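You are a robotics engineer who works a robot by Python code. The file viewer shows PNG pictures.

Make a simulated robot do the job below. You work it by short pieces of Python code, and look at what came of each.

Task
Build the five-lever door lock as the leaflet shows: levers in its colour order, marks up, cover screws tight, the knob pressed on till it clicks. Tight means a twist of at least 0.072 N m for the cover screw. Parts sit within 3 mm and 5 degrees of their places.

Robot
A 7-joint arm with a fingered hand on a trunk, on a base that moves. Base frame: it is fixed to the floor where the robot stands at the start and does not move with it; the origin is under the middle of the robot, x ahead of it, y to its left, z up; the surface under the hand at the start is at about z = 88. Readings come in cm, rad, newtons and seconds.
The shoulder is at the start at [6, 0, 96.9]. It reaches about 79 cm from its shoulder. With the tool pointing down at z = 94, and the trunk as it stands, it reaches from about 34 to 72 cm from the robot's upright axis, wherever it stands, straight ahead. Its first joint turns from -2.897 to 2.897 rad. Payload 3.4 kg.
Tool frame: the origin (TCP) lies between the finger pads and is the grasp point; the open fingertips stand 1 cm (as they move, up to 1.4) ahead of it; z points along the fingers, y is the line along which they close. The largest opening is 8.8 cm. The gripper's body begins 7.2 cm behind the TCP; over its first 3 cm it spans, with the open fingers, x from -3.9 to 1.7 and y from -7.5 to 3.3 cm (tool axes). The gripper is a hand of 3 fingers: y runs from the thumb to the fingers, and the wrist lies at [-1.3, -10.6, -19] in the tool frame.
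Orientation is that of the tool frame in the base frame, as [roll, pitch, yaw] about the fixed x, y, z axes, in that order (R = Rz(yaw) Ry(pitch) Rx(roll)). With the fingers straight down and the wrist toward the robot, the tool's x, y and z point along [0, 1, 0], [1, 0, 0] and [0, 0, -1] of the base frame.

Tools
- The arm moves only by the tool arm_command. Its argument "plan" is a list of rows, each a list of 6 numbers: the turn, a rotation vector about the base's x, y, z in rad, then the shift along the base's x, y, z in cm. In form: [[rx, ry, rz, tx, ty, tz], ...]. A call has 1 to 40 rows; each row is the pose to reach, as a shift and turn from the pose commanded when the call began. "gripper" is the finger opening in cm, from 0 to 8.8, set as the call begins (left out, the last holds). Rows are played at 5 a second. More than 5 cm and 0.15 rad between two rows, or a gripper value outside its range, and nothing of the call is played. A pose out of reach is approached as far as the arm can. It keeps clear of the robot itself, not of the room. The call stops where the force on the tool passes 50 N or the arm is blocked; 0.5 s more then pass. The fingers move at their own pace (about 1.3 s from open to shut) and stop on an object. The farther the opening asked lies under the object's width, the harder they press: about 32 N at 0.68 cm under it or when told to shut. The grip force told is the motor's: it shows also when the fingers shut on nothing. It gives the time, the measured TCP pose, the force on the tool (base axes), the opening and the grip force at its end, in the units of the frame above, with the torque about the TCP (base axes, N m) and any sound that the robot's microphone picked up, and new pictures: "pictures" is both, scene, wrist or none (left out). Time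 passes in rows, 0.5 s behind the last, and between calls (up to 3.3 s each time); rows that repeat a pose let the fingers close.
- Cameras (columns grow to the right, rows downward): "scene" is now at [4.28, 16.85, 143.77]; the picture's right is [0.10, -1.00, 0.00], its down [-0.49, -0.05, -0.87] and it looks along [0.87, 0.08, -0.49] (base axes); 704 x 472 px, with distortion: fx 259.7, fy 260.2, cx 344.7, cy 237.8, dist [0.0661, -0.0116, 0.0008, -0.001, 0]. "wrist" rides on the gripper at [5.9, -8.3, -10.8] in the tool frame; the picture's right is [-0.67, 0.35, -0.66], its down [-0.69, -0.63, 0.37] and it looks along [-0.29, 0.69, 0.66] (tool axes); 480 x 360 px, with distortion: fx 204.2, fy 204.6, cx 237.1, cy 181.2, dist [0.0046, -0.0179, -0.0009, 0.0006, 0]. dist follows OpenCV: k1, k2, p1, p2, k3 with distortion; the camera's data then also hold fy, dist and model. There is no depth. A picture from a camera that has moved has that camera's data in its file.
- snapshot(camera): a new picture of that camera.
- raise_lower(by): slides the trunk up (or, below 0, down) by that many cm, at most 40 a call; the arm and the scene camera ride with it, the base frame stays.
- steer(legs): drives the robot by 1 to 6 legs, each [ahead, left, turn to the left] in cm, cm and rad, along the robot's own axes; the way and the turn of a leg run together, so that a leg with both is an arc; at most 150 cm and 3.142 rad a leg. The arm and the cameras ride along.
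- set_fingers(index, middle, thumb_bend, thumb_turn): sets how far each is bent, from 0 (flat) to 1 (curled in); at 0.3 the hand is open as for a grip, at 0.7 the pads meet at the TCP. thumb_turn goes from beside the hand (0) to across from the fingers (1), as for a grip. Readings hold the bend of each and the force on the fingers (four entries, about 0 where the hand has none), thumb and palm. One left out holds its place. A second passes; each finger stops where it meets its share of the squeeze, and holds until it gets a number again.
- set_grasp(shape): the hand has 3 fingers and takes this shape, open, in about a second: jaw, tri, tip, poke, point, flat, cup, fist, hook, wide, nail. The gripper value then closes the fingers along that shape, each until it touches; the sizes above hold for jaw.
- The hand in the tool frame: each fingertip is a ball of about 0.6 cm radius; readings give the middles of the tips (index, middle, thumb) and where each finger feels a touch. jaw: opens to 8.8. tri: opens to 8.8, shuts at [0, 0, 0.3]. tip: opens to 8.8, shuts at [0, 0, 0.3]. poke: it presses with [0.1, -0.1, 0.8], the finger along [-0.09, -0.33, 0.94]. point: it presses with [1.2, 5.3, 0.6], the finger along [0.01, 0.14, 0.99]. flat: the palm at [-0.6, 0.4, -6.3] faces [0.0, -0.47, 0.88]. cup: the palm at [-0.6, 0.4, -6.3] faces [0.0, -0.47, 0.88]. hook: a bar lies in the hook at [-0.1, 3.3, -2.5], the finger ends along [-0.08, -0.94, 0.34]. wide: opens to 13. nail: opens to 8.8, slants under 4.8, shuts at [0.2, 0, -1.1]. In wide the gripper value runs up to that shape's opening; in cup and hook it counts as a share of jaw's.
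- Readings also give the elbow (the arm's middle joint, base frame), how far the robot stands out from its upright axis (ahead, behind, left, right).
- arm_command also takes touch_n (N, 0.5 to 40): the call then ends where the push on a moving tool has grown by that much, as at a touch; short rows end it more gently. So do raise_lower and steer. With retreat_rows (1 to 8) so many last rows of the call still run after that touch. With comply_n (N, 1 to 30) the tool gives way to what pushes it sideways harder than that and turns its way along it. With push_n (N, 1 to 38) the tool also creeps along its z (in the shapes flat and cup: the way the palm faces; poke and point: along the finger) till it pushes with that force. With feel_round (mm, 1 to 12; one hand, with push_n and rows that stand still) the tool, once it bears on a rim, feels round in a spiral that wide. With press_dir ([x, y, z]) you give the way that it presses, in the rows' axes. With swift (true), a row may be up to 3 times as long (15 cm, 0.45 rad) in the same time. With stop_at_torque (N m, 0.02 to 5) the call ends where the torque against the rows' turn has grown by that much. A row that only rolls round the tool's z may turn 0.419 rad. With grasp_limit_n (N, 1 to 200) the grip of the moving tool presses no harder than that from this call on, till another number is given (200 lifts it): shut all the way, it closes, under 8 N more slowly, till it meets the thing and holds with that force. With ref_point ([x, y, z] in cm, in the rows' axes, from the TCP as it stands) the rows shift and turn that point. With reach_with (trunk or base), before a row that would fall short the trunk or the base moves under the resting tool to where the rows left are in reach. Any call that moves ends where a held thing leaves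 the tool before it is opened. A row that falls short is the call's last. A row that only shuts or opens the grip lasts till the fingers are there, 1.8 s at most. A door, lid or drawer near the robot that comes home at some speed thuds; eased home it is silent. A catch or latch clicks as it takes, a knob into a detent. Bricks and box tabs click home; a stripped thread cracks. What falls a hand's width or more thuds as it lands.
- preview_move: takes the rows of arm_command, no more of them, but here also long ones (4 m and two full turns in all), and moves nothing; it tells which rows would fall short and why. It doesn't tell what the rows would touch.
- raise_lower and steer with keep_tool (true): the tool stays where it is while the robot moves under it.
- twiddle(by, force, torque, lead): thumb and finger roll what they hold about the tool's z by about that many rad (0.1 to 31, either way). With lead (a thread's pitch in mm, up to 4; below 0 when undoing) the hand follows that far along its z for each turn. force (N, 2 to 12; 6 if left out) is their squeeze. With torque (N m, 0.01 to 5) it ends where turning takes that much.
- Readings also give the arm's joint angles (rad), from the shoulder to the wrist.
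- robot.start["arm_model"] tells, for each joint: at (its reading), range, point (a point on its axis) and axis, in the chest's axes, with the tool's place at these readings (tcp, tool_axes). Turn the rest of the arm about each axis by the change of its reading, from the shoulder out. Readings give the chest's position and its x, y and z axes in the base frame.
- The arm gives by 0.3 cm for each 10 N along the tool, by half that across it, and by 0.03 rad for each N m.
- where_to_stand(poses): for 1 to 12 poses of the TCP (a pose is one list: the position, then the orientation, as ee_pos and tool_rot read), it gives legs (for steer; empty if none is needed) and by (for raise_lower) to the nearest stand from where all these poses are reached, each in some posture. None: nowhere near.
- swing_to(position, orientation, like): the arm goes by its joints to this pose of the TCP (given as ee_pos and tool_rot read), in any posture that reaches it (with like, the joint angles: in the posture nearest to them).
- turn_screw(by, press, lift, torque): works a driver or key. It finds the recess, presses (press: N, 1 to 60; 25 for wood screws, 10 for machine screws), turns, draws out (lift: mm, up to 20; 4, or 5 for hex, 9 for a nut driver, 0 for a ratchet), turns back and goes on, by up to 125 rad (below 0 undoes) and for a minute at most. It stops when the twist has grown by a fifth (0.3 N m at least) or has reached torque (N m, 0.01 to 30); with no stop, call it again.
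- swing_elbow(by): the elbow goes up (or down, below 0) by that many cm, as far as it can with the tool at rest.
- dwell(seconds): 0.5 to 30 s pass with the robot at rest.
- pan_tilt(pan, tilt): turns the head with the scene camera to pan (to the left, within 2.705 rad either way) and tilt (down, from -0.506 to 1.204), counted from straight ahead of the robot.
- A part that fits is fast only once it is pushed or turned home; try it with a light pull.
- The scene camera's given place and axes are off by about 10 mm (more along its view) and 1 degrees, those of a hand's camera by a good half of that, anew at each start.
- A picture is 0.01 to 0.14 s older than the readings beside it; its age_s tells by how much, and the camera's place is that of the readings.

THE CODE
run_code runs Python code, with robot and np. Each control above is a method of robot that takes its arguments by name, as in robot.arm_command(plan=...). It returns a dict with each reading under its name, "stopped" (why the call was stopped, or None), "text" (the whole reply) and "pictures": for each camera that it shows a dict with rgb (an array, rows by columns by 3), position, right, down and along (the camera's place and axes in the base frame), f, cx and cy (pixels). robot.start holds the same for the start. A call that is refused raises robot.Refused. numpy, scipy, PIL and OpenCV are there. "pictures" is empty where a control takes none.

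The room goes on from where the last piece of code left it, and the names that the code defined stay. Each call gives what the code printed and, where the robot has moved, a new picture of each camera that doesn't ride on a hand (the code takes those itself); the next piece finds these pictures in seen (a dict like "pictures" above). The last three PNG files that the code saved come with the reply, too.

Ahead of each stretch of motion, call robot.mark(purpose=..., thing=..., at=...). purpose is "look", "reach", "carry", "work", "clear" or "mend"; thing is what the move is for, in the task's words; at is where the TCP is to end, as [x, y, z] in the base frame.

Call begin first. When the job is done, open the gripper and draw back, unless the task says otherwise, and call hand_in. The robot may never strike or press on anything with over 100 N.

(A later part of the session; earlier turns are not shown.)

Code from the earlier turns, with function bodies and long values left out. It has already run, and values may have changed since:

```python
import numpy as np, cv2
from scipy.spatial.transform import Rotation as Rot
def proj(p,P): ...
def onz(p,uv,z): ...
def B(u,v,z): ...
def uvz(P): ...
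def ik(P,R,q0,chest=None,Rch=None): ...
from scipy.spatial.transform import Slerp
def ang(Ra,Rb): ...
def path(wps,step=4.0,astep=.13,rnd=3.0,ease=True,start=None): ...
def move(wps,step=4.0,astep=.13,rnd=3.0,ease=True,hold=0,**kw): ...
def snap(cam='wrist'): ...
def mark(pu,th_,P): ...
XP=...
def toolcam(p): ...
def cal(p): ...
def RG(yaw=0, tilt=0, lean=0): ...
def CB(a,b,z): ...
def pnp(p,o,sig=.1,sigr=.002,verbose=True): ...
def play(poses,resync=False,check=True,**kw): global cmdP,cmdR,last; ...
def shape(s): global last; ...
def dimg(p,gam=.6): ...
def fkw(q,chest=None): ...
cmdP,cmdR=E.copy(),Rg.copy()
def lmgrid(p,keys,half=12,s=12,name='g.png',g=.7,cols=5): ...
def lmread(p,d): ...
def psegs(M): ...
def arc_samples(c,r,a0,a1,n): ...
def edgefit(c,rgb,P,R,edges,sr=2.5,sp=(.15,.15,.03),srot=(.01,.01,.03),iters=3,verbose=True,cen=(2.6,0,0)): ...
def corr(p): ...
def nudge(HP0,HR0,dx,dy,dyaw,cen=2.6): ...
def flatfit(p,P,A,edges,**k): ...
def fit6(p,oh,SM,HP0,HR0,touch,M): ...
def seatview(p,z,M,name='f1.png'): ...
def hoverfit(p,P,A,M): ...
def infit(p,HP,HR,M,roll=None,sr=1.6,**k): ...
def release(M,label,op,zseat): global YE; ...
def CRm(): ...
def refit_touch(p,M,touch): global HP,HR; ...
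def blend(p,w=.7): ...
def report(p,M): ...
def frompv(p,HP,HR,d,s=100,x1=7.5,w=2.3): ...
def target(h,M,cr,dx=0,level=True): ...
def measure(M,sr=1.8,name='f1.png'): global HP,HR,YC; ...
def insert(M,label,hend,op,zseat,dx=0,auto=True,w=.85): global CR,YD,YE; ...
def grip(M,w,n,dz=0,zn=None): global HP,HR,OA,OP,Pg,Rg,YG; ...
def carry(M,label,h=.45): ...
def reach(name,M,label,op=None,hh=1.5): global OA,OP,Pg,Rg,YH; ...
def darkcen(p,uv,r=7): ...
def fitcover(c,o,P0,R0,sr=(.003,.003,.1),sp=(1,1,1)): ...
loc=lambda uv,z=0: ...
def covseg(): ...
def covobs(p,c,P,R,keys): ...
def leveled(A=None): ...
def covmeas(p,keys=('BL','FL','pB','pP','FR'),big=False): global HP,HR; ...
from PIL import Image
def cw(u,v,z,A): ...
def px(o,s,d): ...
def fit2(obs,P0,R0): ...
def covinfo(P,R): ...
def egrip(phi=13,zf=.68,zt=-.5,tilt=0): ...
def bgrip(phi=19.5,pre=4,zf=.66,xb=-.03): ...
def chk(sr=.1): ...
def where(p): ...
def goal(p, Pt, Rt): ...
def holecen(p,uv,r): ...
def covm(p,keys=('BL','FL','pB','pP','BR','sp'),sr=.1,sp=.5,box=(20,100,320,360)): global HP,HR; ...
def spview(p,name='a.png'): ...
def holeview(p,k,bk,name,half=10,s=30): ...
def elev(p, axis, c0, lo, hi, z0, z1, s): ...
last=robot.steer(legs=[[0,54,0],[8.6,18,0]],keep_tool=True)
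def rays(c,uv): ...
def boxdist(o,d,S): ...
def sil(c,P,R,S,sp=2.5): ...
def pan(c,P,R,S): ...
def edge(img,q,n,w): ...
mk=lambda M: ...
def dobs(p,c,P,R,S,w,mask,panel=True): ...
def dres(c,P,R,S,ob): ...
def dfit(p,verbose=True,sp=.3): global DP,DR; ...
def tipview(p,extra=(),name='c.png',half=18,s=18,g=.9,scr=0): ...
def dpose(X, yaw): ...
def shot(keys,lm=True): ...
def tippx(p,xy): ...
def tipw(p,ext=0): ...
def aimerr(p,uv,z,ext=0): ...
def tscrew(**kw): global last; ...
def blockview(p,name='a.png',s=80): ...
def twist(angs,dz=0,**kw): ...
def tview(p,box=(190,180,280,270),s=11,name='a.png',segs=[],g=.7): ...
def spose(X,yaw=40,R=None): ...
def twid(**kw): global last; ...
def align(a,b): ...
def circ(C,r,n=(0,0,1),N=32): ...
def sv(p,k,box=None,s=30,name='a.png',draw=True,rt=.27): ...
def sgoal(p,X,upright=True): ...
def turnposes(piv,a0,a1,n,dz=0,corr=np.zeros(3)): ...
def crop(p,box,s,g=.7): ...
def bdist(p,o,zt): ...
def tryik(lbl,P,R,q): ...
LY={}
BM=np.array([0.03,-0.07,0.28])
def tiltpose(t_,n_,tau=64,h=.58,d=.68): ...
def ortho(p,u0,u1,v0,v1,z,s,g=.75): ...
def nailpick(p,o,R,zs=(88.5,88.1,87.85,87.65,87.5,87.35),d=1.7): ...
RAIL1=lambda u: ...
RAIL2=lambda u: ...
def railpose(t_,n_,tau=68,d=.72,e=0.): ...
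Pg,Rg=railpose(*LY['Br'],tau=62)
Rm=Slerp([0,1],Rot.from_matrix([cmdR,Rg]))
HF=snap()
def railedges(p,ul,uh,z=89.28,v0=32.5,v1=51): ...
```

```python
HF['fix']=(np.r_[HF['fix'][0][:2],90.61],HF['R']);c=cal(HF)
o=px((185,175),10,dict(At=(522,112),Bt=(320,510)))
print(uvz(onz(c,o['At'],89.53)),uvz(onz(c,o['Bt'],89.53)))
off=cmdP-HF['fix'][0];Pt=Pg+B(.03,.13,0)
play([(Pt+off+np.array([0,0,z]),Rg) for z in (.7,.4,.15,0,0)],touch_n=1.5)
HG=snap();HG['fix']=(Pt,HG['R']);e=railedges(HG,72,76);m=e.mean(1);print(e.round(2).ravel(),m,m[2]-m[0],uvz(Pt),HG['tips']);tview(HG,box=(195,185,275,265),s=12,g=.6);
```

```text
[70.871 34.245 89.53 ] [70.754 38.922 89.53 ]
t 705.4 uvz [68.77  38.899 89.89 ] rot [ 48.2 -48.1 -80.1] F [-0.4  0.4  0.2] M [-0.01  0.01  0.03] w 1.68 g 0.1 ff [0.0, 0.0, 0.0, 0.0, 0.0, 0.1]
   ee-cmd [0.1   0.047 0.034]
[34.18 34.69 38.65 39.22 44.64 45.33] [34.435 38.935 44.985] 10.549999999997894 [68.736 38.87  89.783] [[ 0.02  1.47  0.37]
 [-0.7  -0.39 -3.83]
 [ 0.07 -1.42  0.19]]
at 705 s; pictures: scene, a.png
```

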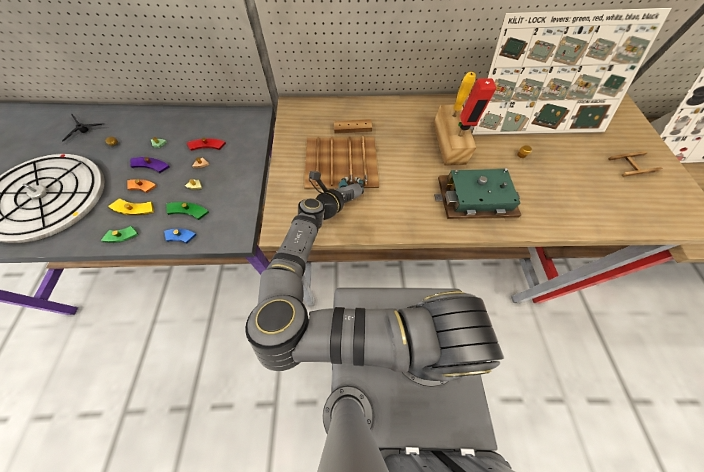

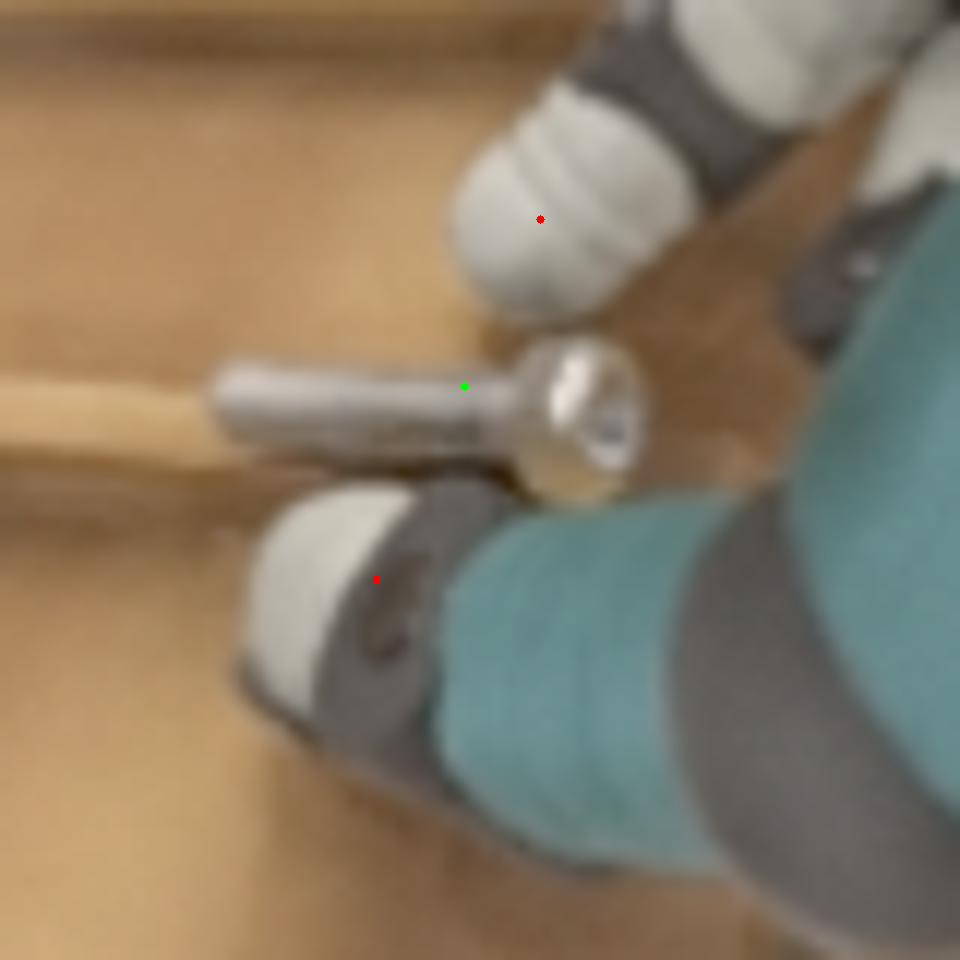

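```python
HG['fix']=(Pt+np.array([0,0,.05]),HG['R']);c=cal(HG);P,R=HG['fix']
o=px((195,185),12,dict(t=(240,401),n=(560,420),h=(600,417)))
t_,n_=onz(c,o['t'],89.53),onz(c,o['n'],89.74);print(uvz(t_),uvz(n_),np.linalg.norm(t_-n_))
Gm=P+R@BM;s=(t_-n_)/np.linalg.norm(t_-n_);d=(Gm-n_)@s;print('along',d,'off',uvz(Gm-n_-d*s))
print(R.T@(t_-P),R.T@(n_-P))
```

```text
[70.619 38.945 89.53 ] [68.309 39.025 89.74 ] 2.3209841758757896
along 0.6883783747434277 off [ 0.002 -0.06   0.05 ]
[ 0.621 -0.067  1.804] [-0.283 -0.157 -0.332]
at 705 s; pictures: none, as the robot has not moved
```

```python
play([(cmdP+np.array([0,0,-.04]),Rg)]*5,gripper=0.0,grasp_limit_n=4)
print(last['fingertips'])
if last.get('touch') and last['touch'][0] and last['touch'][2] and not last['stopped']:
    mark('carry','cover screw',CB(-4.89,-6.88,95))
    P0=cmdP.copy();play([(P0+np.array([0,0,z]),Rg) for z in (.2,.6,1.0)])
HH=snap();HH['fix']=((HH['ee']+cmdP)/2,HH['R']);print(HH['tips']);tview(HH,box=(195,185,275,265),s=12,g=.6);
```

```text
t 707.5 uvz [68.645 38.942 89.84 ] rot [ 48.2 -48.1 -80.1] F [ 0.6 -0.4  2.4] M [0.02 0.01 0.02] w 0.0 g 4.9 ff [6.1, 0.1, 0.0, 0.1, 4.6, 0.1]
   > mean force: [0.23, -0.42, 1.69]
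   > touch: [[0.05, 0.12, 0.11], -, [0.08, -0.53, 0.05]]
   ee-cmd [-0.024  0.089  0.024]
[[0.11, 0.3, 0.28], [-0.75, -0.27, -4.53], [-0.04, -0.92, 0.33]]
t 708.7 uvz [68.642 38.983 90.71 ] rot [ 48.1 -48.1 -80.1] F [ 0.   0.7 -0.1] M [-0.02  0.    0.  ] w 0.0 g 2.8 ff [4.1, 0.0, 0.0, 0.0, 4.1, 0.0]
   > touch: [[0.09, 0.0, 0.24], -, [0.0, -0.41, 0.2]]
   ee-cmd [-0.027  0.13  -0.106]
[[ 0.11  0.3   0.28]
 [-0.75 -0.27 -4.53]
 [-0.07 -0.87  0.27]]
at 709 s; pictures: scene, a.png
```

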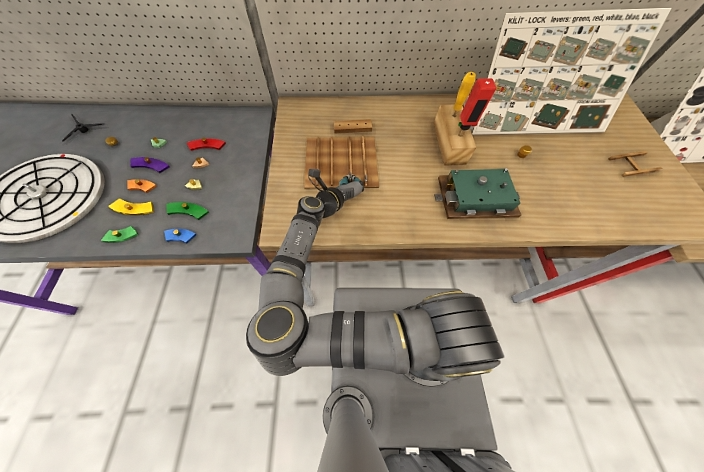

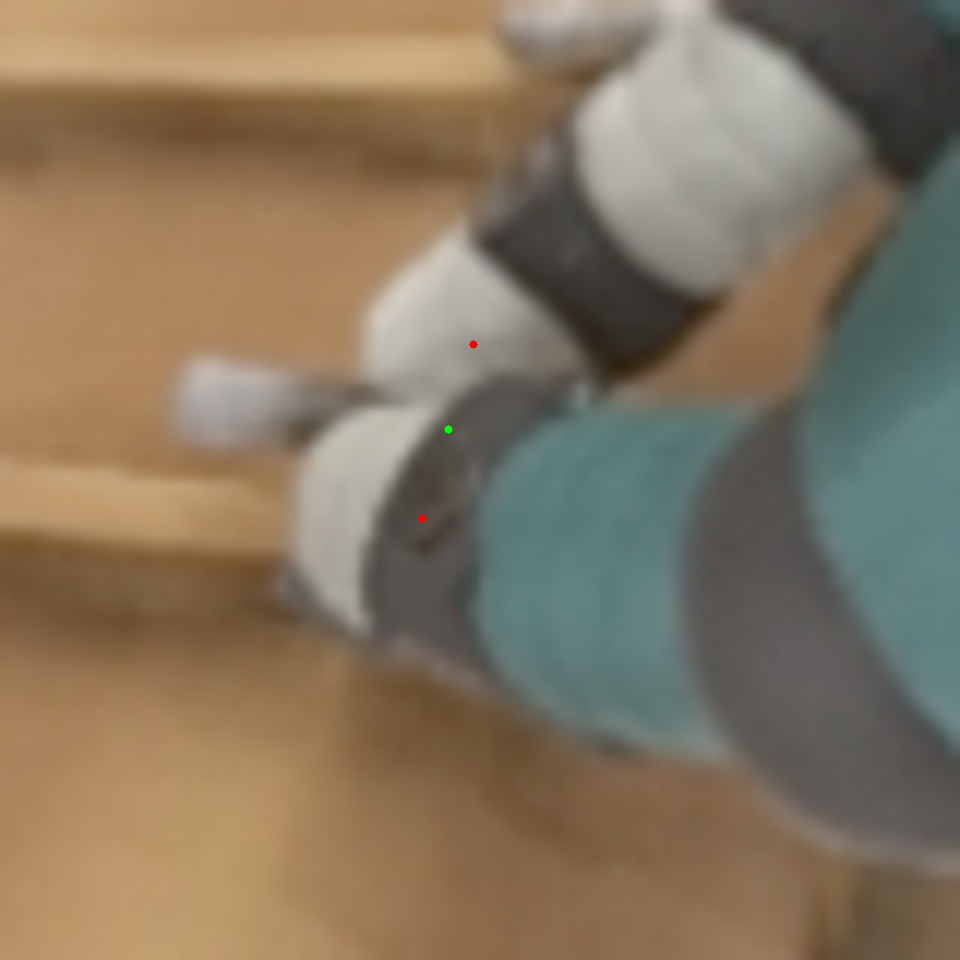

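```python
tc=toolcam(HH);box=(205,205,255,235);s=22
Image.fromarray(crop(HH,box,s,.7)).save('a.png')
tp=px((195,185),12,dict(t=(207,403)))['t']
for z in (1.5,1.6,1.7,1.8,1.9,2.0,2.1,2.2):
    t=onz(tc,tp,z);pn=np.array([.04,-.23,.25]);d=t-pn;L=np.linalg.norm(d);hd=t-d/L*2.55;print(t,round(L,2),np.round(d/L,2),hd,(proj(tc,hd)+.5-np.array(box[:2]))*s)
S=snap('scene');q=proj(cal(S),cmdP);Image.fromarray(crop(S,(int(q[0])-20,int(q[1])-20,int(q[0])+20,int(q[1])+20),20,.8)).save('b.png')
```

```text
[ 0.927 -0.434  1.5  ] 1.55 [ 0.57 -0.13  0.81] [-0.536 -0.097 -0.562] [917.487 349.461]
[ 0.887 -0.369  1.6  ] 1.6 [ 0.53 -0.09  0.84] [-0.463 -0.147 -0.552] [894.639 347.962]
[ 0.847 -0.304  1.7  ] 1.66 [ 0.49 -0.04  0.87] [-0.392 -0.19  -0.526] [869.118 346.287]
[ 0.807 -0.239  1.8  ] 1.73 [ 0.44 -0.01  0.9 ] [-0.324 -0.226 -0.485] [841.88 344.5 ]
[ 0.768 -0.174  1.9  ] 1.8 [0.4  0.03 0.91] [-0.261 -0.253 -0.432] [813.755 342.655]
[ 0.728 -0.109  2.   ] 1.88 [0.37 0.06 0.93] [-0.203 -0.273 -0.368] [785.418 340.795]
[ 0.688 -0.044  2.1  ] 1.97 [0.33 0.09 0.94] [-0.151 -0.285 -0.296] [757.392 338.956]
[0.648 0.022 2.2  ] 2.06 [0.3  0.12 0.95] [-0.105 -0.29  -0.216] [730.058 337.162]
at 709 s; pictures: a.png, b.png
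```

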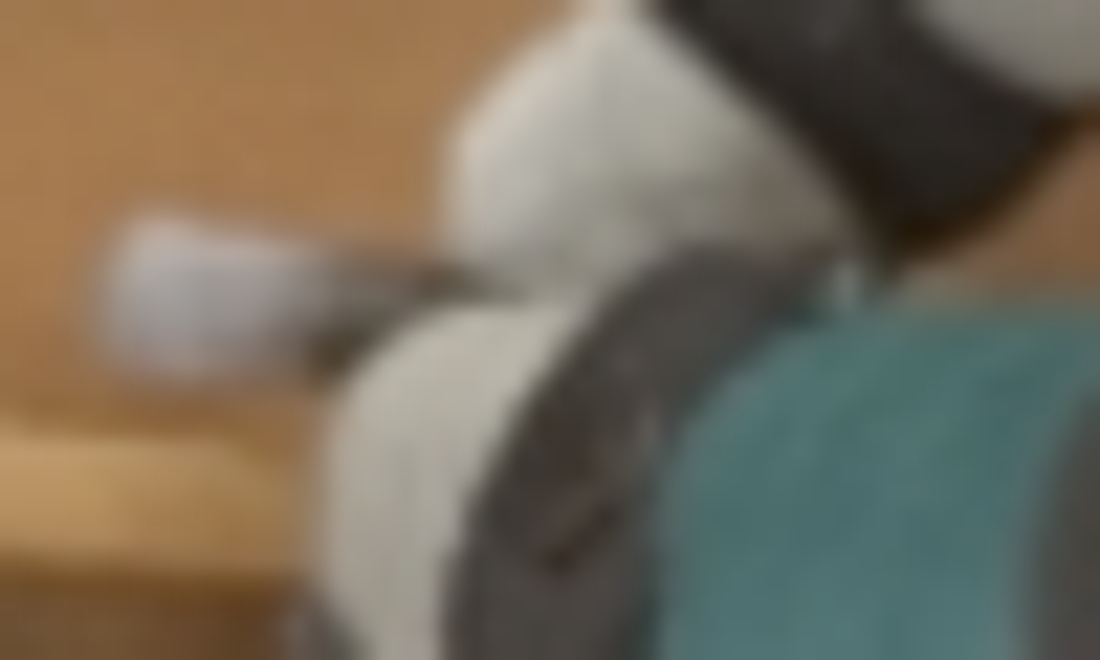

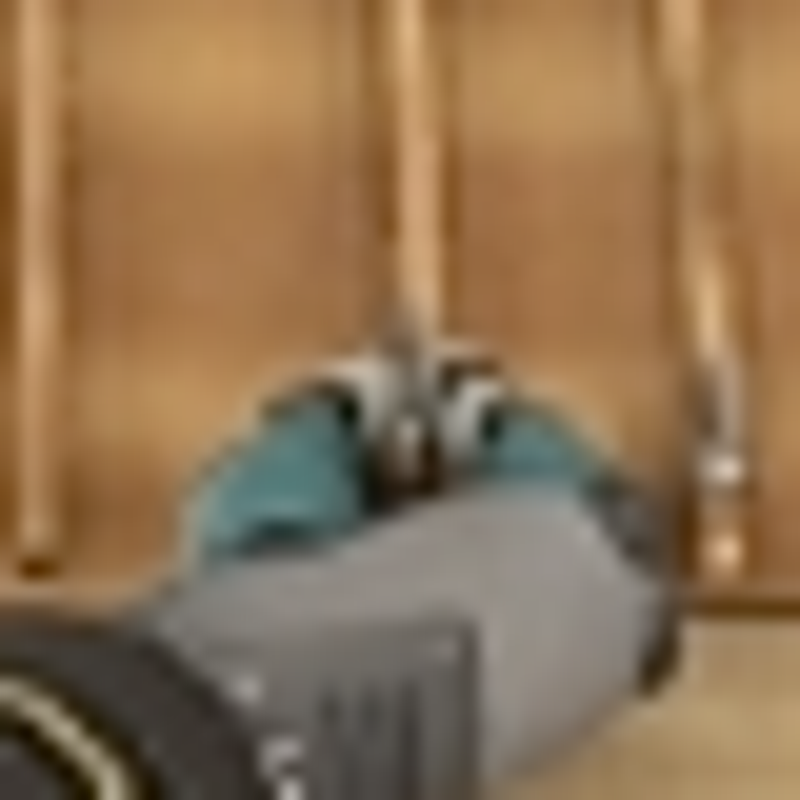

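```python
ST=onz(tc,tp,1.68);SH=np.array([-0.02,-0.26,0.28]);print(ST,np.degrees(np.arccos((ST-SH)[2]/np.linalg.norm(ST-SH))))
def upR(yaw):
    R0=RG(yaw,32);return align(R0@(ST-SH),np.array([0,0,-1.]))@R0
RS=upR(35)
wps=[(B(68,36,93),RG(-72,-45)),(B(66,27,93.5),RG(-25,-5)),(B(64,19,95.5),RG(15,25))]
ps=path(wps,3.6,.13,2,True);q=np.array(last['joint angles'])
for P_,R_ in ps+path([spose(XP['kFR']+np.array([0,0,2.5]),R=RS)],3.6,.13,2,True,start=ps[-1]):
    q,e_=ik(P_,R_,q);print(np.round(q,2),round(e_,2),np.round(uvz(fkw(q)[2][3])))
```

```text
[ 0.855 -0.317  1.68 ] 32.06142357736022
[-1.71  1.54 -1.21  1.9   0.33  0.43  2.73] 0.0 [ 22.  51. 111.]
[-1.68  1.4  -1.19  2.    0.27  0.3   2.6 ] 0.0 [ 23.  51. 114.]
[-1.64  1.25 -1.18  2.07  0.19  0.19  2.47] 0.0 [ 24.  50. 118.]
[-1.58  1.1  -1.16  2.13  0.09  0.1   2.34] 0.0 [ 25.  48. 122.]
[-1.54  1.01 -1.16  2.17 -0.01  0.04  2.24] 0.0 [ 26.  47. 124.]
[-1.48  0.93 -1.15  2.2  -0.11 -0.01  2.14] 0.0 [ 27.  46. 125.]
[-1.43  0.85 -1.14  2.22 -0.22 -0.04  2.04] 0.0 [ 28.  45. 127.]
[-1.36  0.77 -1.12  2.22 -0.33 -0.06  1.94] 0.0 [ 29.  43. 129.]
[-1.28  0.69 -1.08  2.22 -0.44 -0.06  1.85] 0.0 [ 30.  41. 130.]
[-1.18  0.6  -1.03  2.22 -0.55 -0.04  1.75] 0.0 [ 31.  39. 131.]
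[-1.05  0.51 -0.93  2.2  -0.66  0.    1.64] 0.0 [ 32.  36. 133.]
[-0.87  0.43 -0.77  2.18 -0.73  0.06  1.5 ] 0.0 [ 32.  33. 134.]
[-0.71  0.38 -0.63  2.16 -0.76  0.11  1.34] 0.0 [ 33.  31. 134.]
[-0.74  0.37 -0.68  2.18 -0.83  0.08  1.28] 0.0 [ 32.  31. 134.]
[-0.77  0.36 -0.74  2.2  -0.91  0.05  1.23] 0.0 [ 32.  31. 134.]
[-0.82  0.37 -0.82  2.22 -0.97  0.01  1.16] 0.0 [ 32.  31. 134.]
[-0.89  0.38 -0.91  2.24 -1.02 -0.04  1.09] 0.0 [ 32.  32. 134.]
[-0.96  0.4  -1.01  2.26 -1.05 -0.1   1.  ] 0.0 [ 31.  33. 134.]
[-1.01  0.42 -1.11  2.28 -1.06 -0.16  0.89] 0.0 [ 31.  33. 134.]
[-1.04  0.44 -1.16  2.29 -1.07 -0.2   0.82] 0.0 [ 31.  34. 134.]
[-1.05  0.45 -1.17  2.3  -1.07 -0.22  0.8 ] 0.0 [ 31.  34. 134.]
[-1.02  0.46 -1.22  2.32 -1.07 -0.3   0.74] 0.0 [ 31.  34. 134.]
[-0.93  0.46 -1.26  2.33 -1.11 -0.42  0.64] 0.0 [ 32.  33. 134.]
[-0.81  0.48 -1.27  2.33 -1.16 -0.55  0.57] 0.0 [ 33.  32. 134.]
[-0.67  0.51 -1.26  2.31 -1.21 -0.68  0.5 ] 0.0 [ 35.  30. 133.]
[-0.52  0.55 -1.24  2.26 -1.26 -0.82  0.45] 0.0 [ 36.  29. 133.]
[-0.36  0.6  -1.21  2.2  -1.3  -0.95  0.4 ] 0.0 [ 38.  27. 132.]
[-0.2   0.66 -1.18  2.11 -1.34 -1.07  0.35] 0.0 [ 39.  25. 131.]
[-0.11  0.7  -1.16  2.06 -1.36 -1.14  0.33] 0.0 [ 40.  23. 130.]
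[-0.07  0.71 -1.15  2.03 -1.36 -1.16  0.32] 0.0 [ 40.  23. 130.]
at 709 s; pictures: none, as the robot has not moved
```

```python
play(ps)
HI=snap();HI['fix']=((HI['ee']+cmdP)/2,HI['R']);print(HI['tips'],HI['q']);Image.fromarray(crop(HI,box,s,.7)).save('a.png')
```

```text
t 713.3 uvz [64.201 18.919 95.43 ] rot [-25.2  -3.1  14.9] F [-0.3  0.2  0. ] M [-0.02  0.   -0.02] w 0.0 g 2.6 ff [2.9, 0.0, 0.0, 0.0, 2.7, 0.0]
   > touch: [[0.13, 0.08, 0.36], -, [-0.01, -0.26, 0.31]]
   ee-cmd [ 0.201 -0.081 -0.07 ]
[[ 0.07  0.44  0.42]
 [-0.75 -0.27 -4.53]
 [ 0.01 -0.76  0.22]] [-1.031  0.438 -1.154  2.292 -1.063 -0.206  0.777]
at 713 s; pictures: scene, a.png
```

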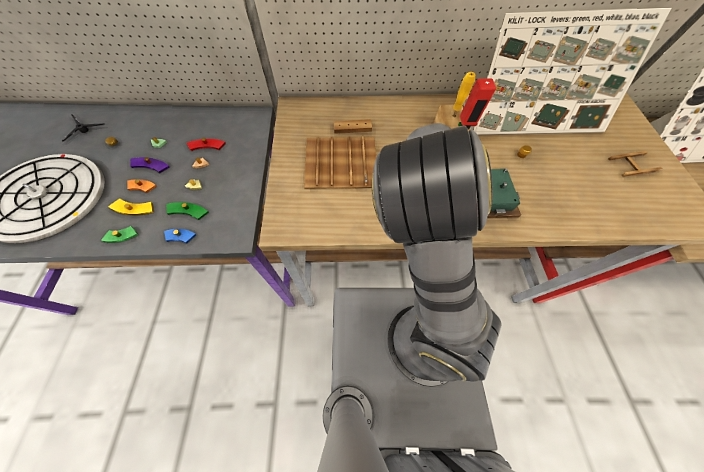

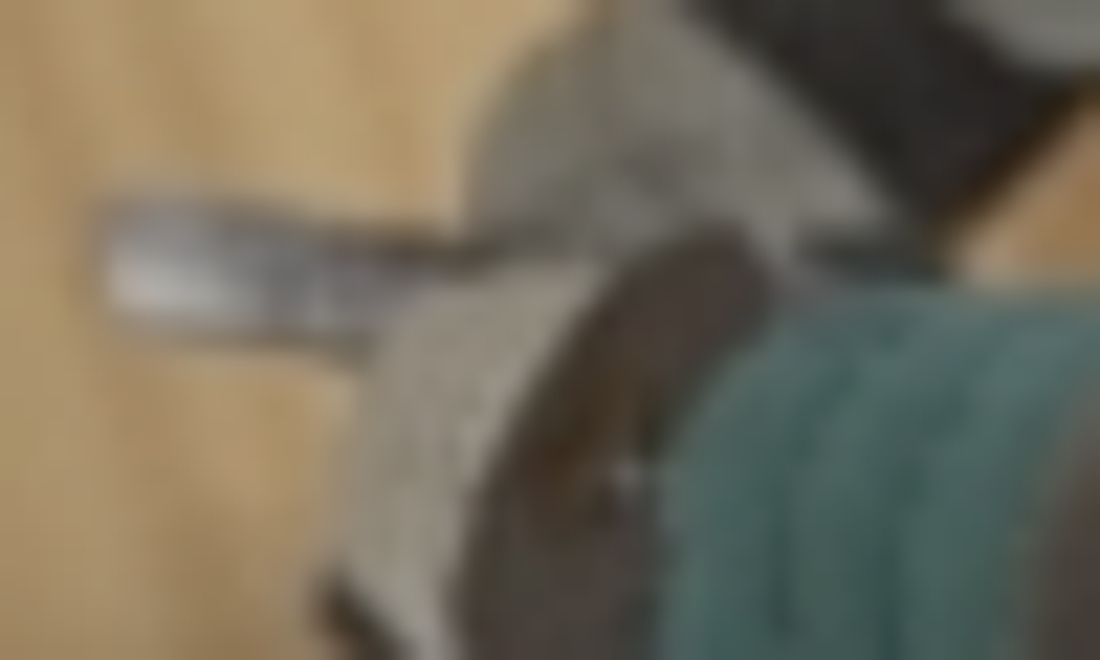

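```python
ST=onz(tc,px(box[:2],s,dict(t=(150,272)))['t'],1.70);SH=np.array([0.0,-0.14,0.3]);print(ST)
RS=upR(35);T=spose(XP['kFR']+np.array([0,0,.8]),R=RS)
move([(B(60.5,11,97.5),upR(25)),(T[0]+B(0,2,2.0),RS),T],step=3.2,rnd=2,hold=1)
HJ=snap();HJ['fix']=((HJ['ee']+cmdP)/2,HJ['R']);sv(HJ,'kFR',box=(192,203,228,233));lmgrid(HJ,['kFL','post','pinP','kbt','kpB','tabR','c2a','c2b','c2c'],half=16,s=10,cols=3,name='b.png')
Image.fromarray(cv2.resize(dimg(HJ,.7)['rgb'],None,fx=2.5,fy=2.5,interpolation=cv2.INTER_CUBIC)).save('c.png');print(HJ['tips'],HJ['q'])
```

```text
[ 0.926 -0.25   1.7  ]
t 716.1 uvz [58.346 -5.069 95.51 ] rot [-31.5 -13.7  33. ] F [ 0.1 -0.5  0.4] M [-0.03  0.01  0.  ] w 0.0 g 3.3 ff [2.8, 0.0, 0.0, 0.0, 2.9, 0.0]
   > touch: [[0.12, 0.07, 0.29], -, [0.04, -0.31, 0.27]]
   ee-cmd [ 0.104 -0.043 -0.291]
box (192, 203, 228, 233) tip [594.727 431.091] hole [348.055 400.091]
[[ 0.07  0.44  0.42]
 [-0.75 -0.27 -4.53]
 [ 0.01 -0.76  0.22]] [-0.04   0.778 -1.126  2.059 -1.246 -1.22   0.229]
at 716 s; pictures: scene, a.png, b.png, c.png
```

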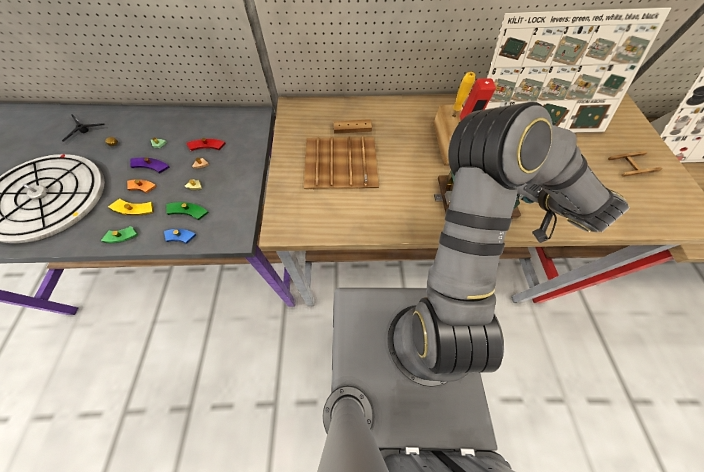

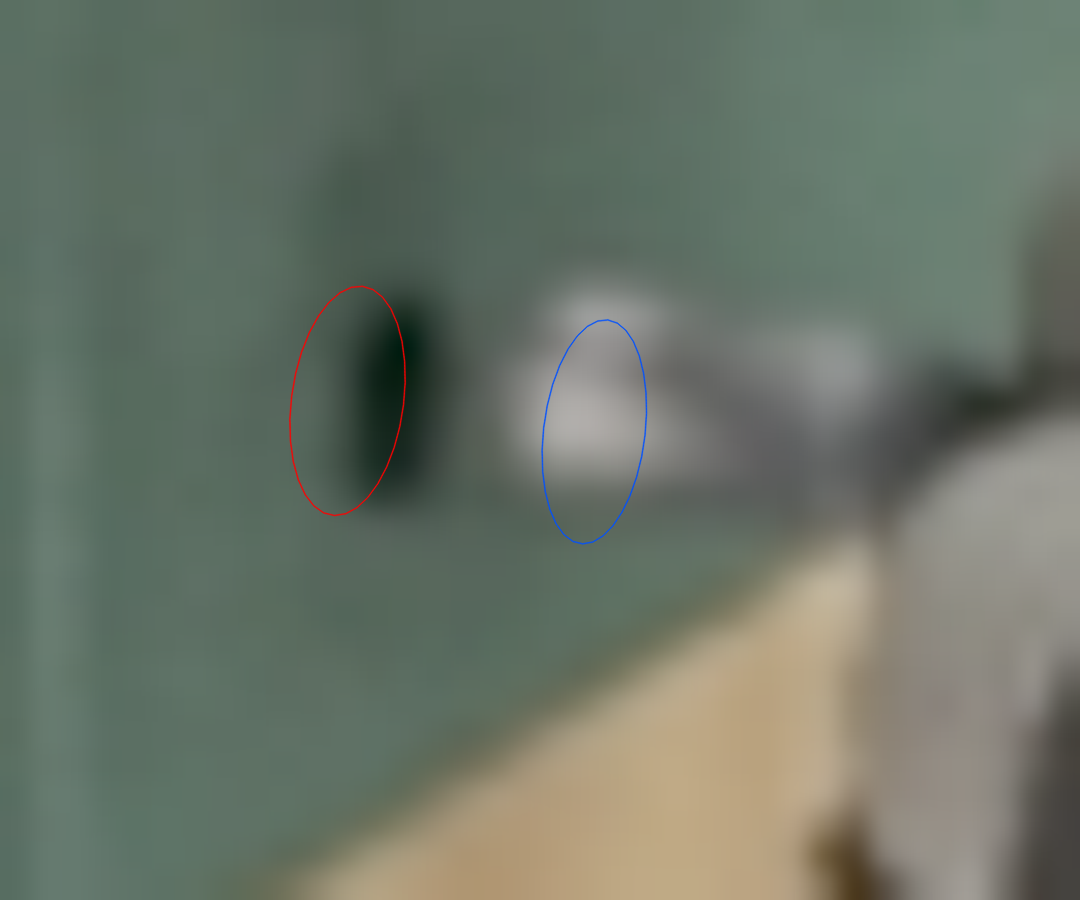

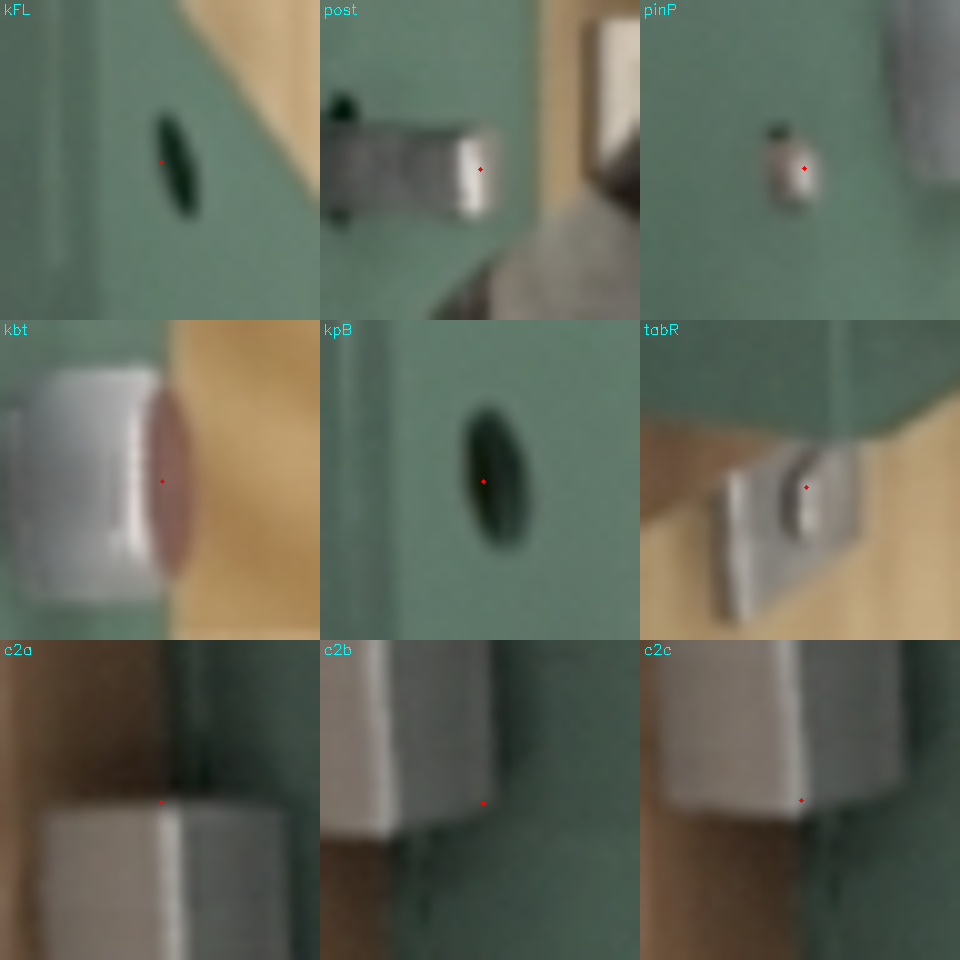

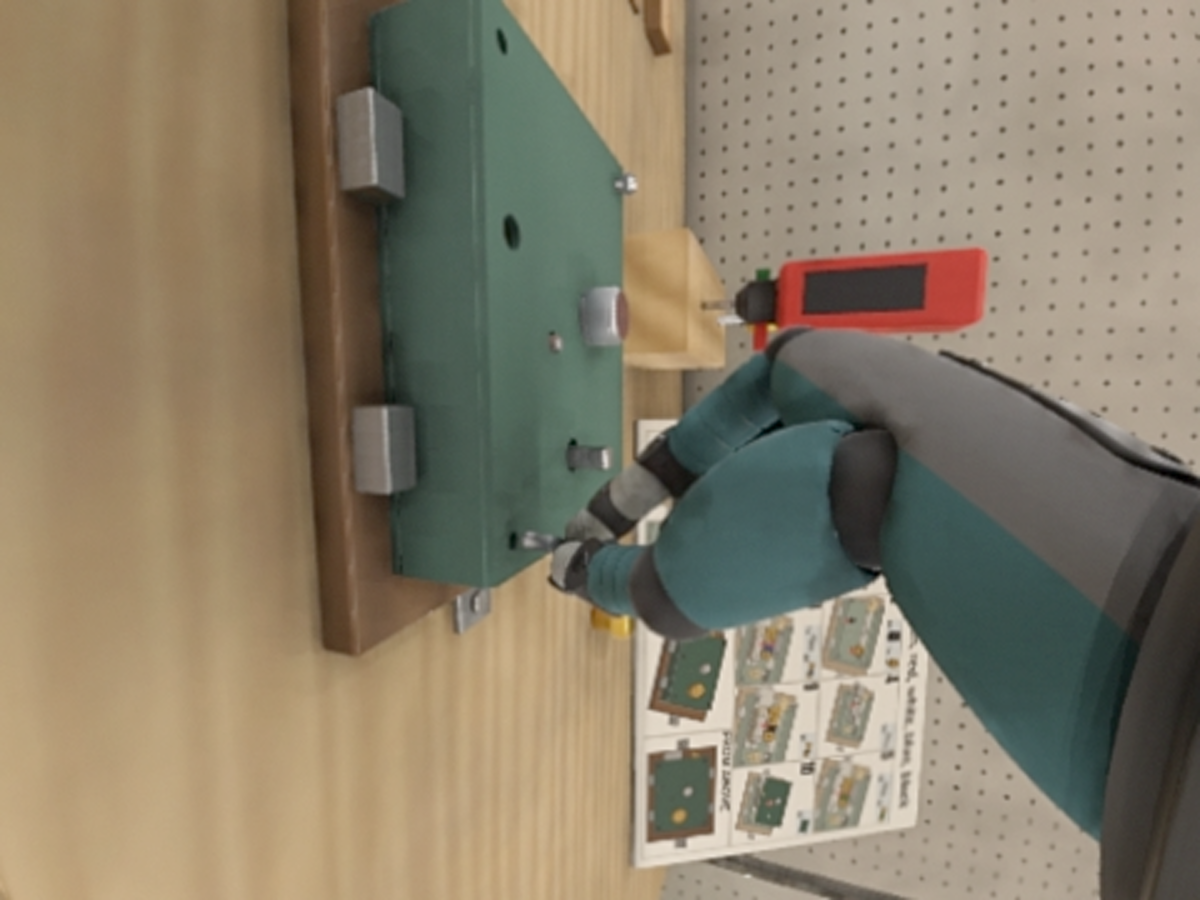

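```python
o=lmread(HJ,dict(kFL=(178,166),post=(483,175),kbt=(169,484),kpB=(496,477),c2a=(171,806),c2b=(496,806)));o.update(px(*HJ['_b'],dict(kFR=(398,398))))
pnp(HJ,o);c=cal(HJ);P,R=HJ['fix'];print(uvz(P-cmdP))
res={k:o[k]-proj(c,XP[k]) for k in o};Hh=onz(c,o['kFR'],93.06);print(uvz(Hh-XP['kFR']))
tp=px(*HJ['_b'],dict(t=(560,396)))['t'];SH=np.array([0.05,-0.14,0.3])
for z in (1.55,1.65,1.75,1.85):
    t=onz(toolcam(HJ),tp,z);d=t-SH;print(t,round(np.linalg.norm(d),2),uvz(R@d/np.linalg.norm(d)),uvz(P+R@t-XP['kFR']))
```

```text
pnp [-0.071  0.034  0.059] [-0.009 -0.044  0.048] {'kFL': [-0.3, -0.2], 'post': [0.7, -0.4], 'kbt': [0.2, -0.1], 'kpB': [-0.0, 0.6], 'c2a': [0.3, -0.2], 'c2b': [-0.1, -0.1], 'kFR': [-0.5, 0.3]}
[ 0.034 -0.008 -0.232]
[0.077 0.003 0.   ]
[ 1.108 -0.339  1.55 ] 1.65 [-0.111  0.059 -0.992] [-0.172  0.123  0.587]
[ 1.07  -0.273  1.65 ] 1.7 [-0.045  0.039 -0.998] [-0.065  0.091  0.529]
[ 1.032 -0.208  1.75 ] 1.75 [ 0.017  0.02  -1.   ] [0.042 0.06  0.472]
[ 0.994 -0.142  1.85 ] 1.81 [ 0.076  0.002 -0.997] [0.149 0.029 0.414]
at 716 s; pictures: none, as the robot has not moved
```

```python
ST=onz(toolcam(HJ),tp,1.6);Hh=XP['kFR']+(Hh-XP['kFR'])*.6
Pc,Rc_,fx=sgoal(HJ,Hh+np.array([0,0,.18]));print(uvz(Pc-cmdP),np.degrees(ang(Rc_,cmdR)))
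move([(Pc,Rc_)],step=.4,astep=.035,ease=False,hold=1)
HK=snap();HK['fix']=fx;sv(HK,'kFR',box=(192,203,228,233));lmgrid(HK,['kFL','post','kbt','kpB','c2a','c2b'],half=16,s=10,cols=3,name='b.png');sv(HK,'kFR',box=(192,203,228,233),draw=False,name='c.png');print(HK['tips'])
```

```text
[ 0.013 -0.01  -0.378] 5.267575918176684
t 717.8 uvz [58.335 -5.077 95.27 ] rot [-35.6 -17.2  32.3] F [-0.9  0.2 -0.1] M [0.   0.01 0.01] w 0.0 g 3.2 ff [3.6, 0.0, 0.0, 0.0, 3.6, 0.0]
   > touch: [[0.08, -0.01, 0.3], -, [0.1, -0.38, 0.35]]
   ee-cmd [ 0.08  -0.041 -0.153]
box (192, 203, 228, 233) tip [560. 396.] hole [483.46  392.507]
box (192, 203, 228, 233) tip [560. 396.] hole [483.46  392.507]
[[ 0.1   0.41  0.34]
 [-0.75 -0.27 -4.53]
 [ 0.08 -0.86  0.16]]
at 718 s; pictures: scene, a.png, b.png, c.png
```

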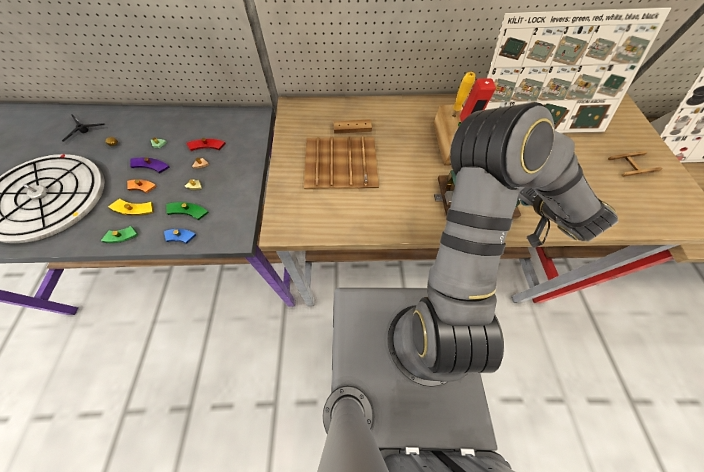

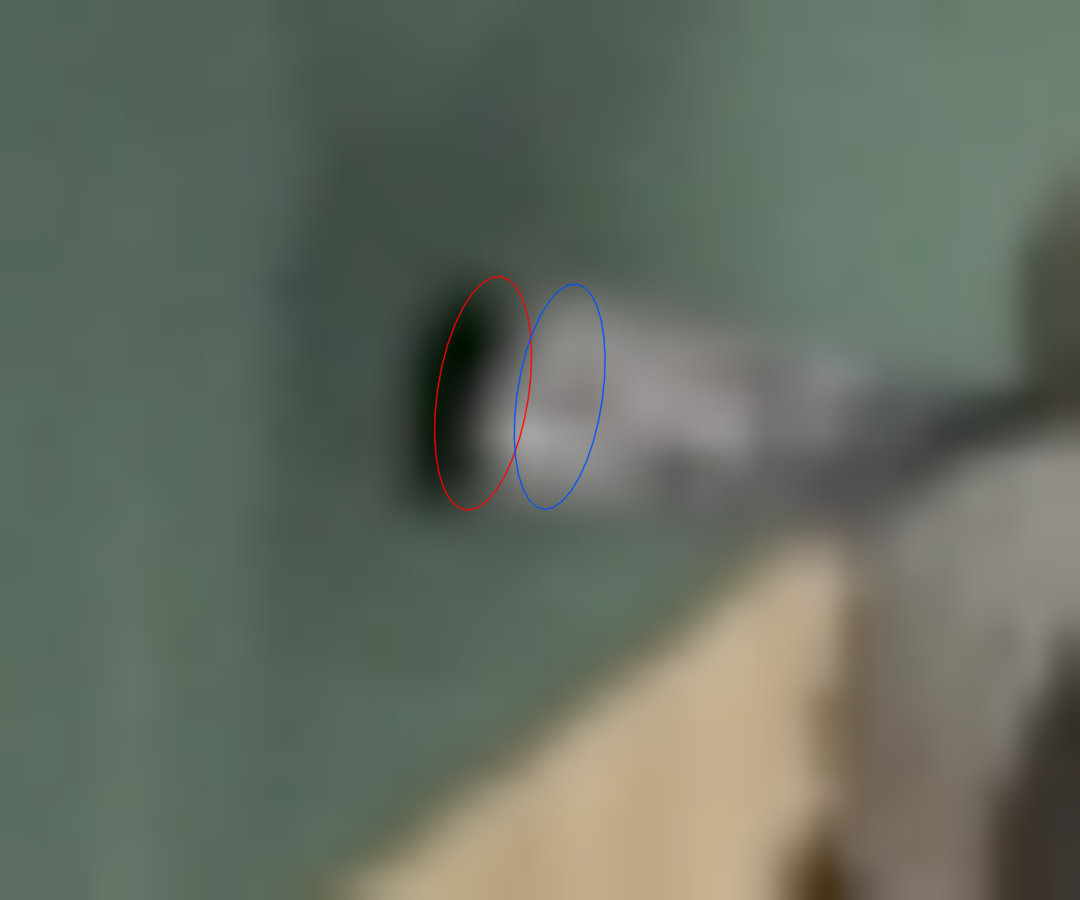

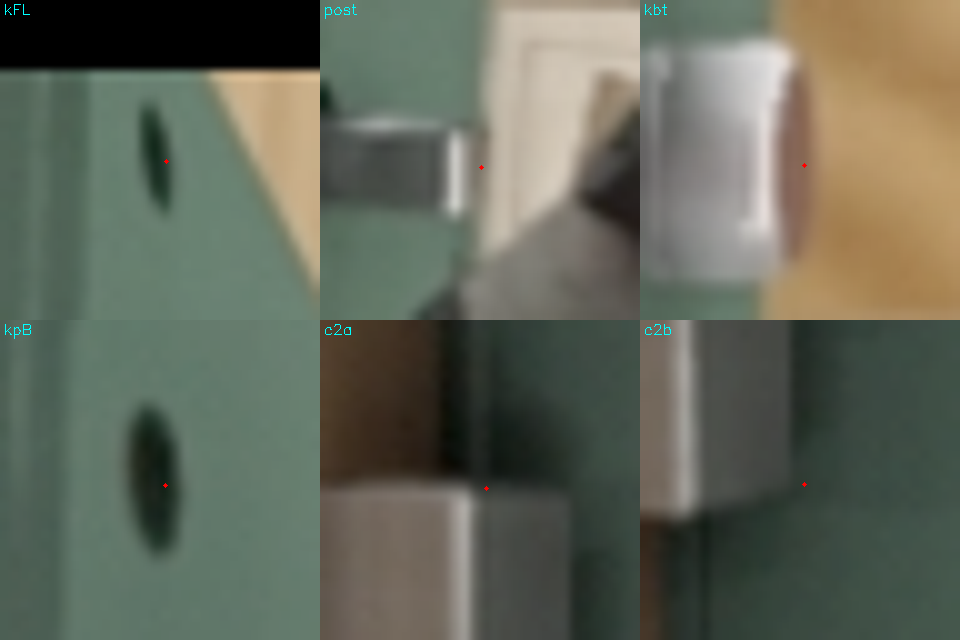

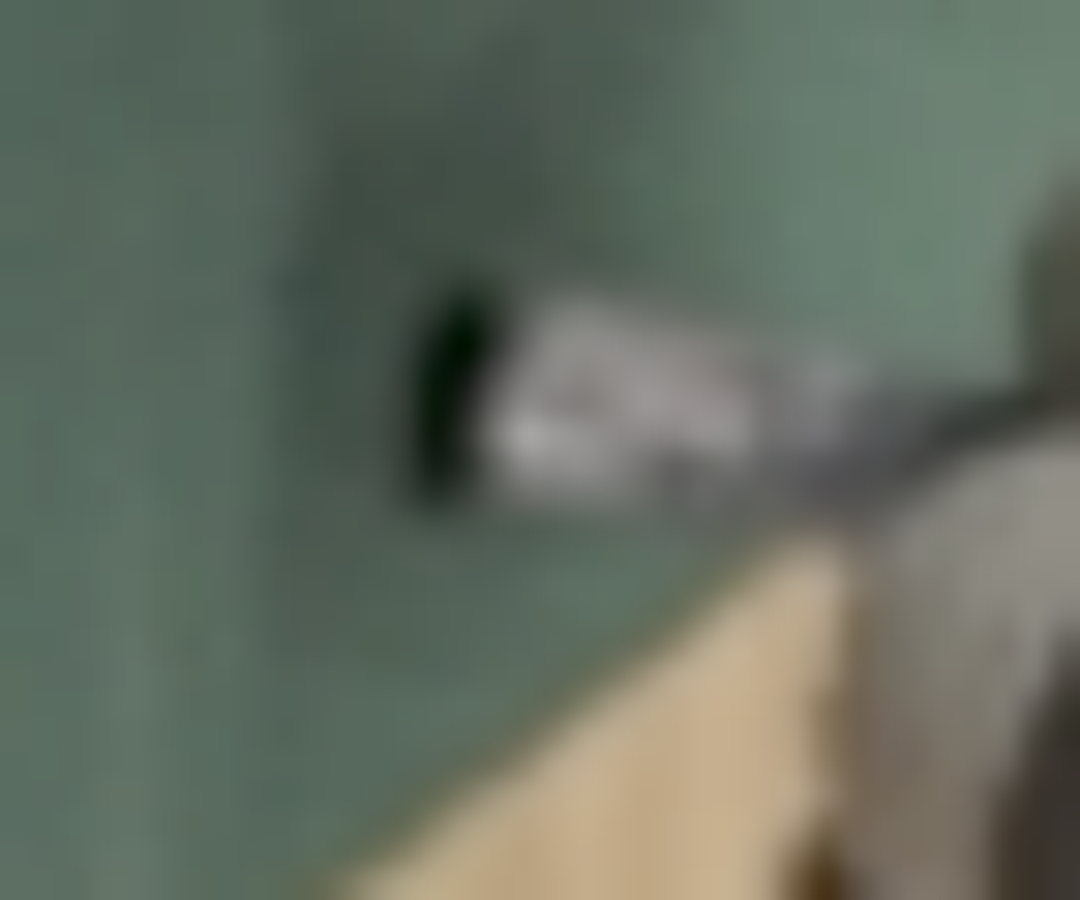

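```python
o=lmread(HK,dict(kFL=(155,157),post=(473,171),kbt=(797,166),kpB=(153,479),c2a=(463,488),c2b=(792,493)))
o={k:v-res[k] for k,v in o.items()};pnp(HK,o);c=cal(HK);P,R=HK['fix'];print(uvz(P-cmdP),(proj(c,XP['kFR'])+res['kFR']+.5-np.array([192,203]))*30-.5)
tp=px(*HK['_b'],dict(t=(528,404)))['t'];SH=np.array([0.08,-0.19,0.29])
Hh=onz(c,px(*HK['_b'],dict(h=(458,395)))['h'],93.06);print(uvz(Hh-XP['kFR']))
for z in (1.6,1.7,1.8,1.9,2.0):
    t=onz(toolcam(HK),tp,z);d=t-SH;print(t,round(np.linalg.norm(d),2),d/np.linalg.norm(d),uvz(R@d/np.linalg.norm(d)),uvz(P+R@t-XP['kFR']))
Image.fromarray(crop(HK,(205,200,255,235),22,.7)).save('a.png')
```

```text
pnp [ 0.063  0.047 -0.036] [ 0.055  0.033 -0.021] {'kFL': [0.1, -0.1], 'post': [-0.6, 0.3], 'kbt': [-0.1, 0.0], 'kpB': [0.0, -0.2], 'c2a': [0.4, 0.3], 'c2b': [-0.1, -0.4]}
[ 0.143  0.006 -0.188] [463.68 398.82]
[0.056 0.017 0.   ]
[ 1.149 -0.383  1.6  ] 1.7 [ 0.628 -0.113  0.77 ] [-0.019  0.001 -1.   ] [0.066 0.014 0.179]
[ 1.112 -0.318  1.7  ] 1.75 [ 0.589 -0.073  0.805] [ 0.044 -0.018 -0.999] [ 0.177 -0.02   0.13 ]
[ 1.074 -0.253  1.8  ] 1.81 [ 0.55  -0.035  0.835] [ 0.104 -0.037 -0.994] [ 0.287 -0.054  0.082]
[ 1.037 -0.188  1.9  ] 1.87 [0.511 0.001 0.86 ] [ 0.159 -0.053 -0.986] [ 0.397 -0.088  0.034]
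[ 0.999 -0.123  2.   ] 1.94 [0.473 0.035 0.88 ] [ 0.21  -0.069 -0.975] [ 0.508 -0.122 -0.014]
at 718 s; pictures: a.png
```

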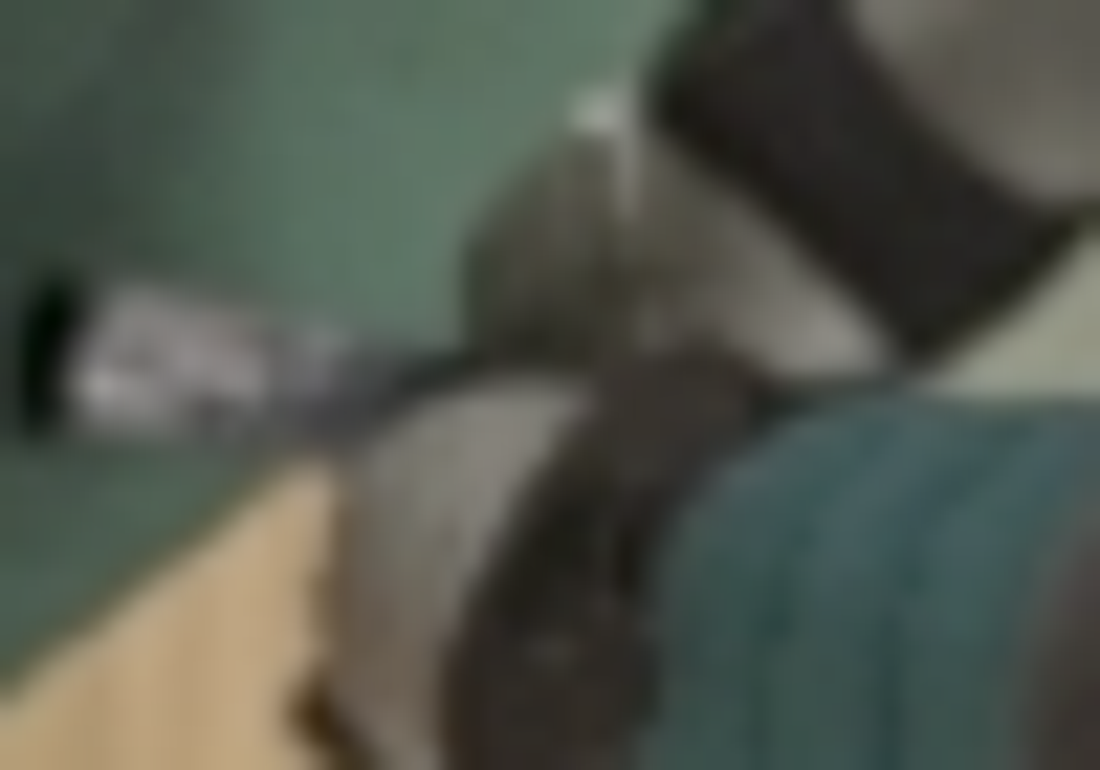

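```python
ST=onz(toolcam(HK),tp,1.72);vd=P+R@ST-c['position'];vd[2]=0;vd/=np.linalg.norm(vd);print(uvz(vd))
X0=Hh-vd*.18+np.array([0,0,.15])
Pc,Rc_,fx=sgoal(HK,X0);print(uvz(Pc-cmdP),np.degrees(ang(Rc_,cmdR)))
move([(Pc,Rc_)],step=.2,astep=.03,ease=False,hold=1)
HL=snap();HL['fix']=fx;sv(HL,'kFR',box=(192,203,228,233));lmgrid(HL,['kFL','post','kbt','kpB','c2a','c2b'],half=16,s=10,cols=3,name='b.png');sv(HL,'kFR',box=(192,203,228,233),draw=False,name='c.png');print(HL['tips'])
```

```text
[ 0.956 -0.293  0.   ]
[-0.199  0.051  0.033] 3.488135304368684
t 718.8 uvz [58.073 -4.889 95.21 ] rot [-33.2 -14.5  33. ] F [0.2 0.5 0.1] M [0.05 0.01 0.  ] w 0.0 g 3.0 ff [3.7, 0.0, 0.1, 0.0, 3.6, 0.0]
   > touch: [[0.08, 0.01, 0.25], -, [0.15, -0.32, 0.36]]
   ee-cmd [ 0.017  0.097 -0.245]
box (192, 203, 228, 233) tip [528. 404.] hole [494.865 413.41 ]
box (192, 203, 228, 233) tip [528. 404.] hole [494.865 413.41 ]
[[ 0.1   0.41  0.34]
 [-0.75 -0.27 -4.53]
 [ 0.08 -0.86  0.16]]
at 719 s; pictures: scene, a.png, b.png, c.png
```

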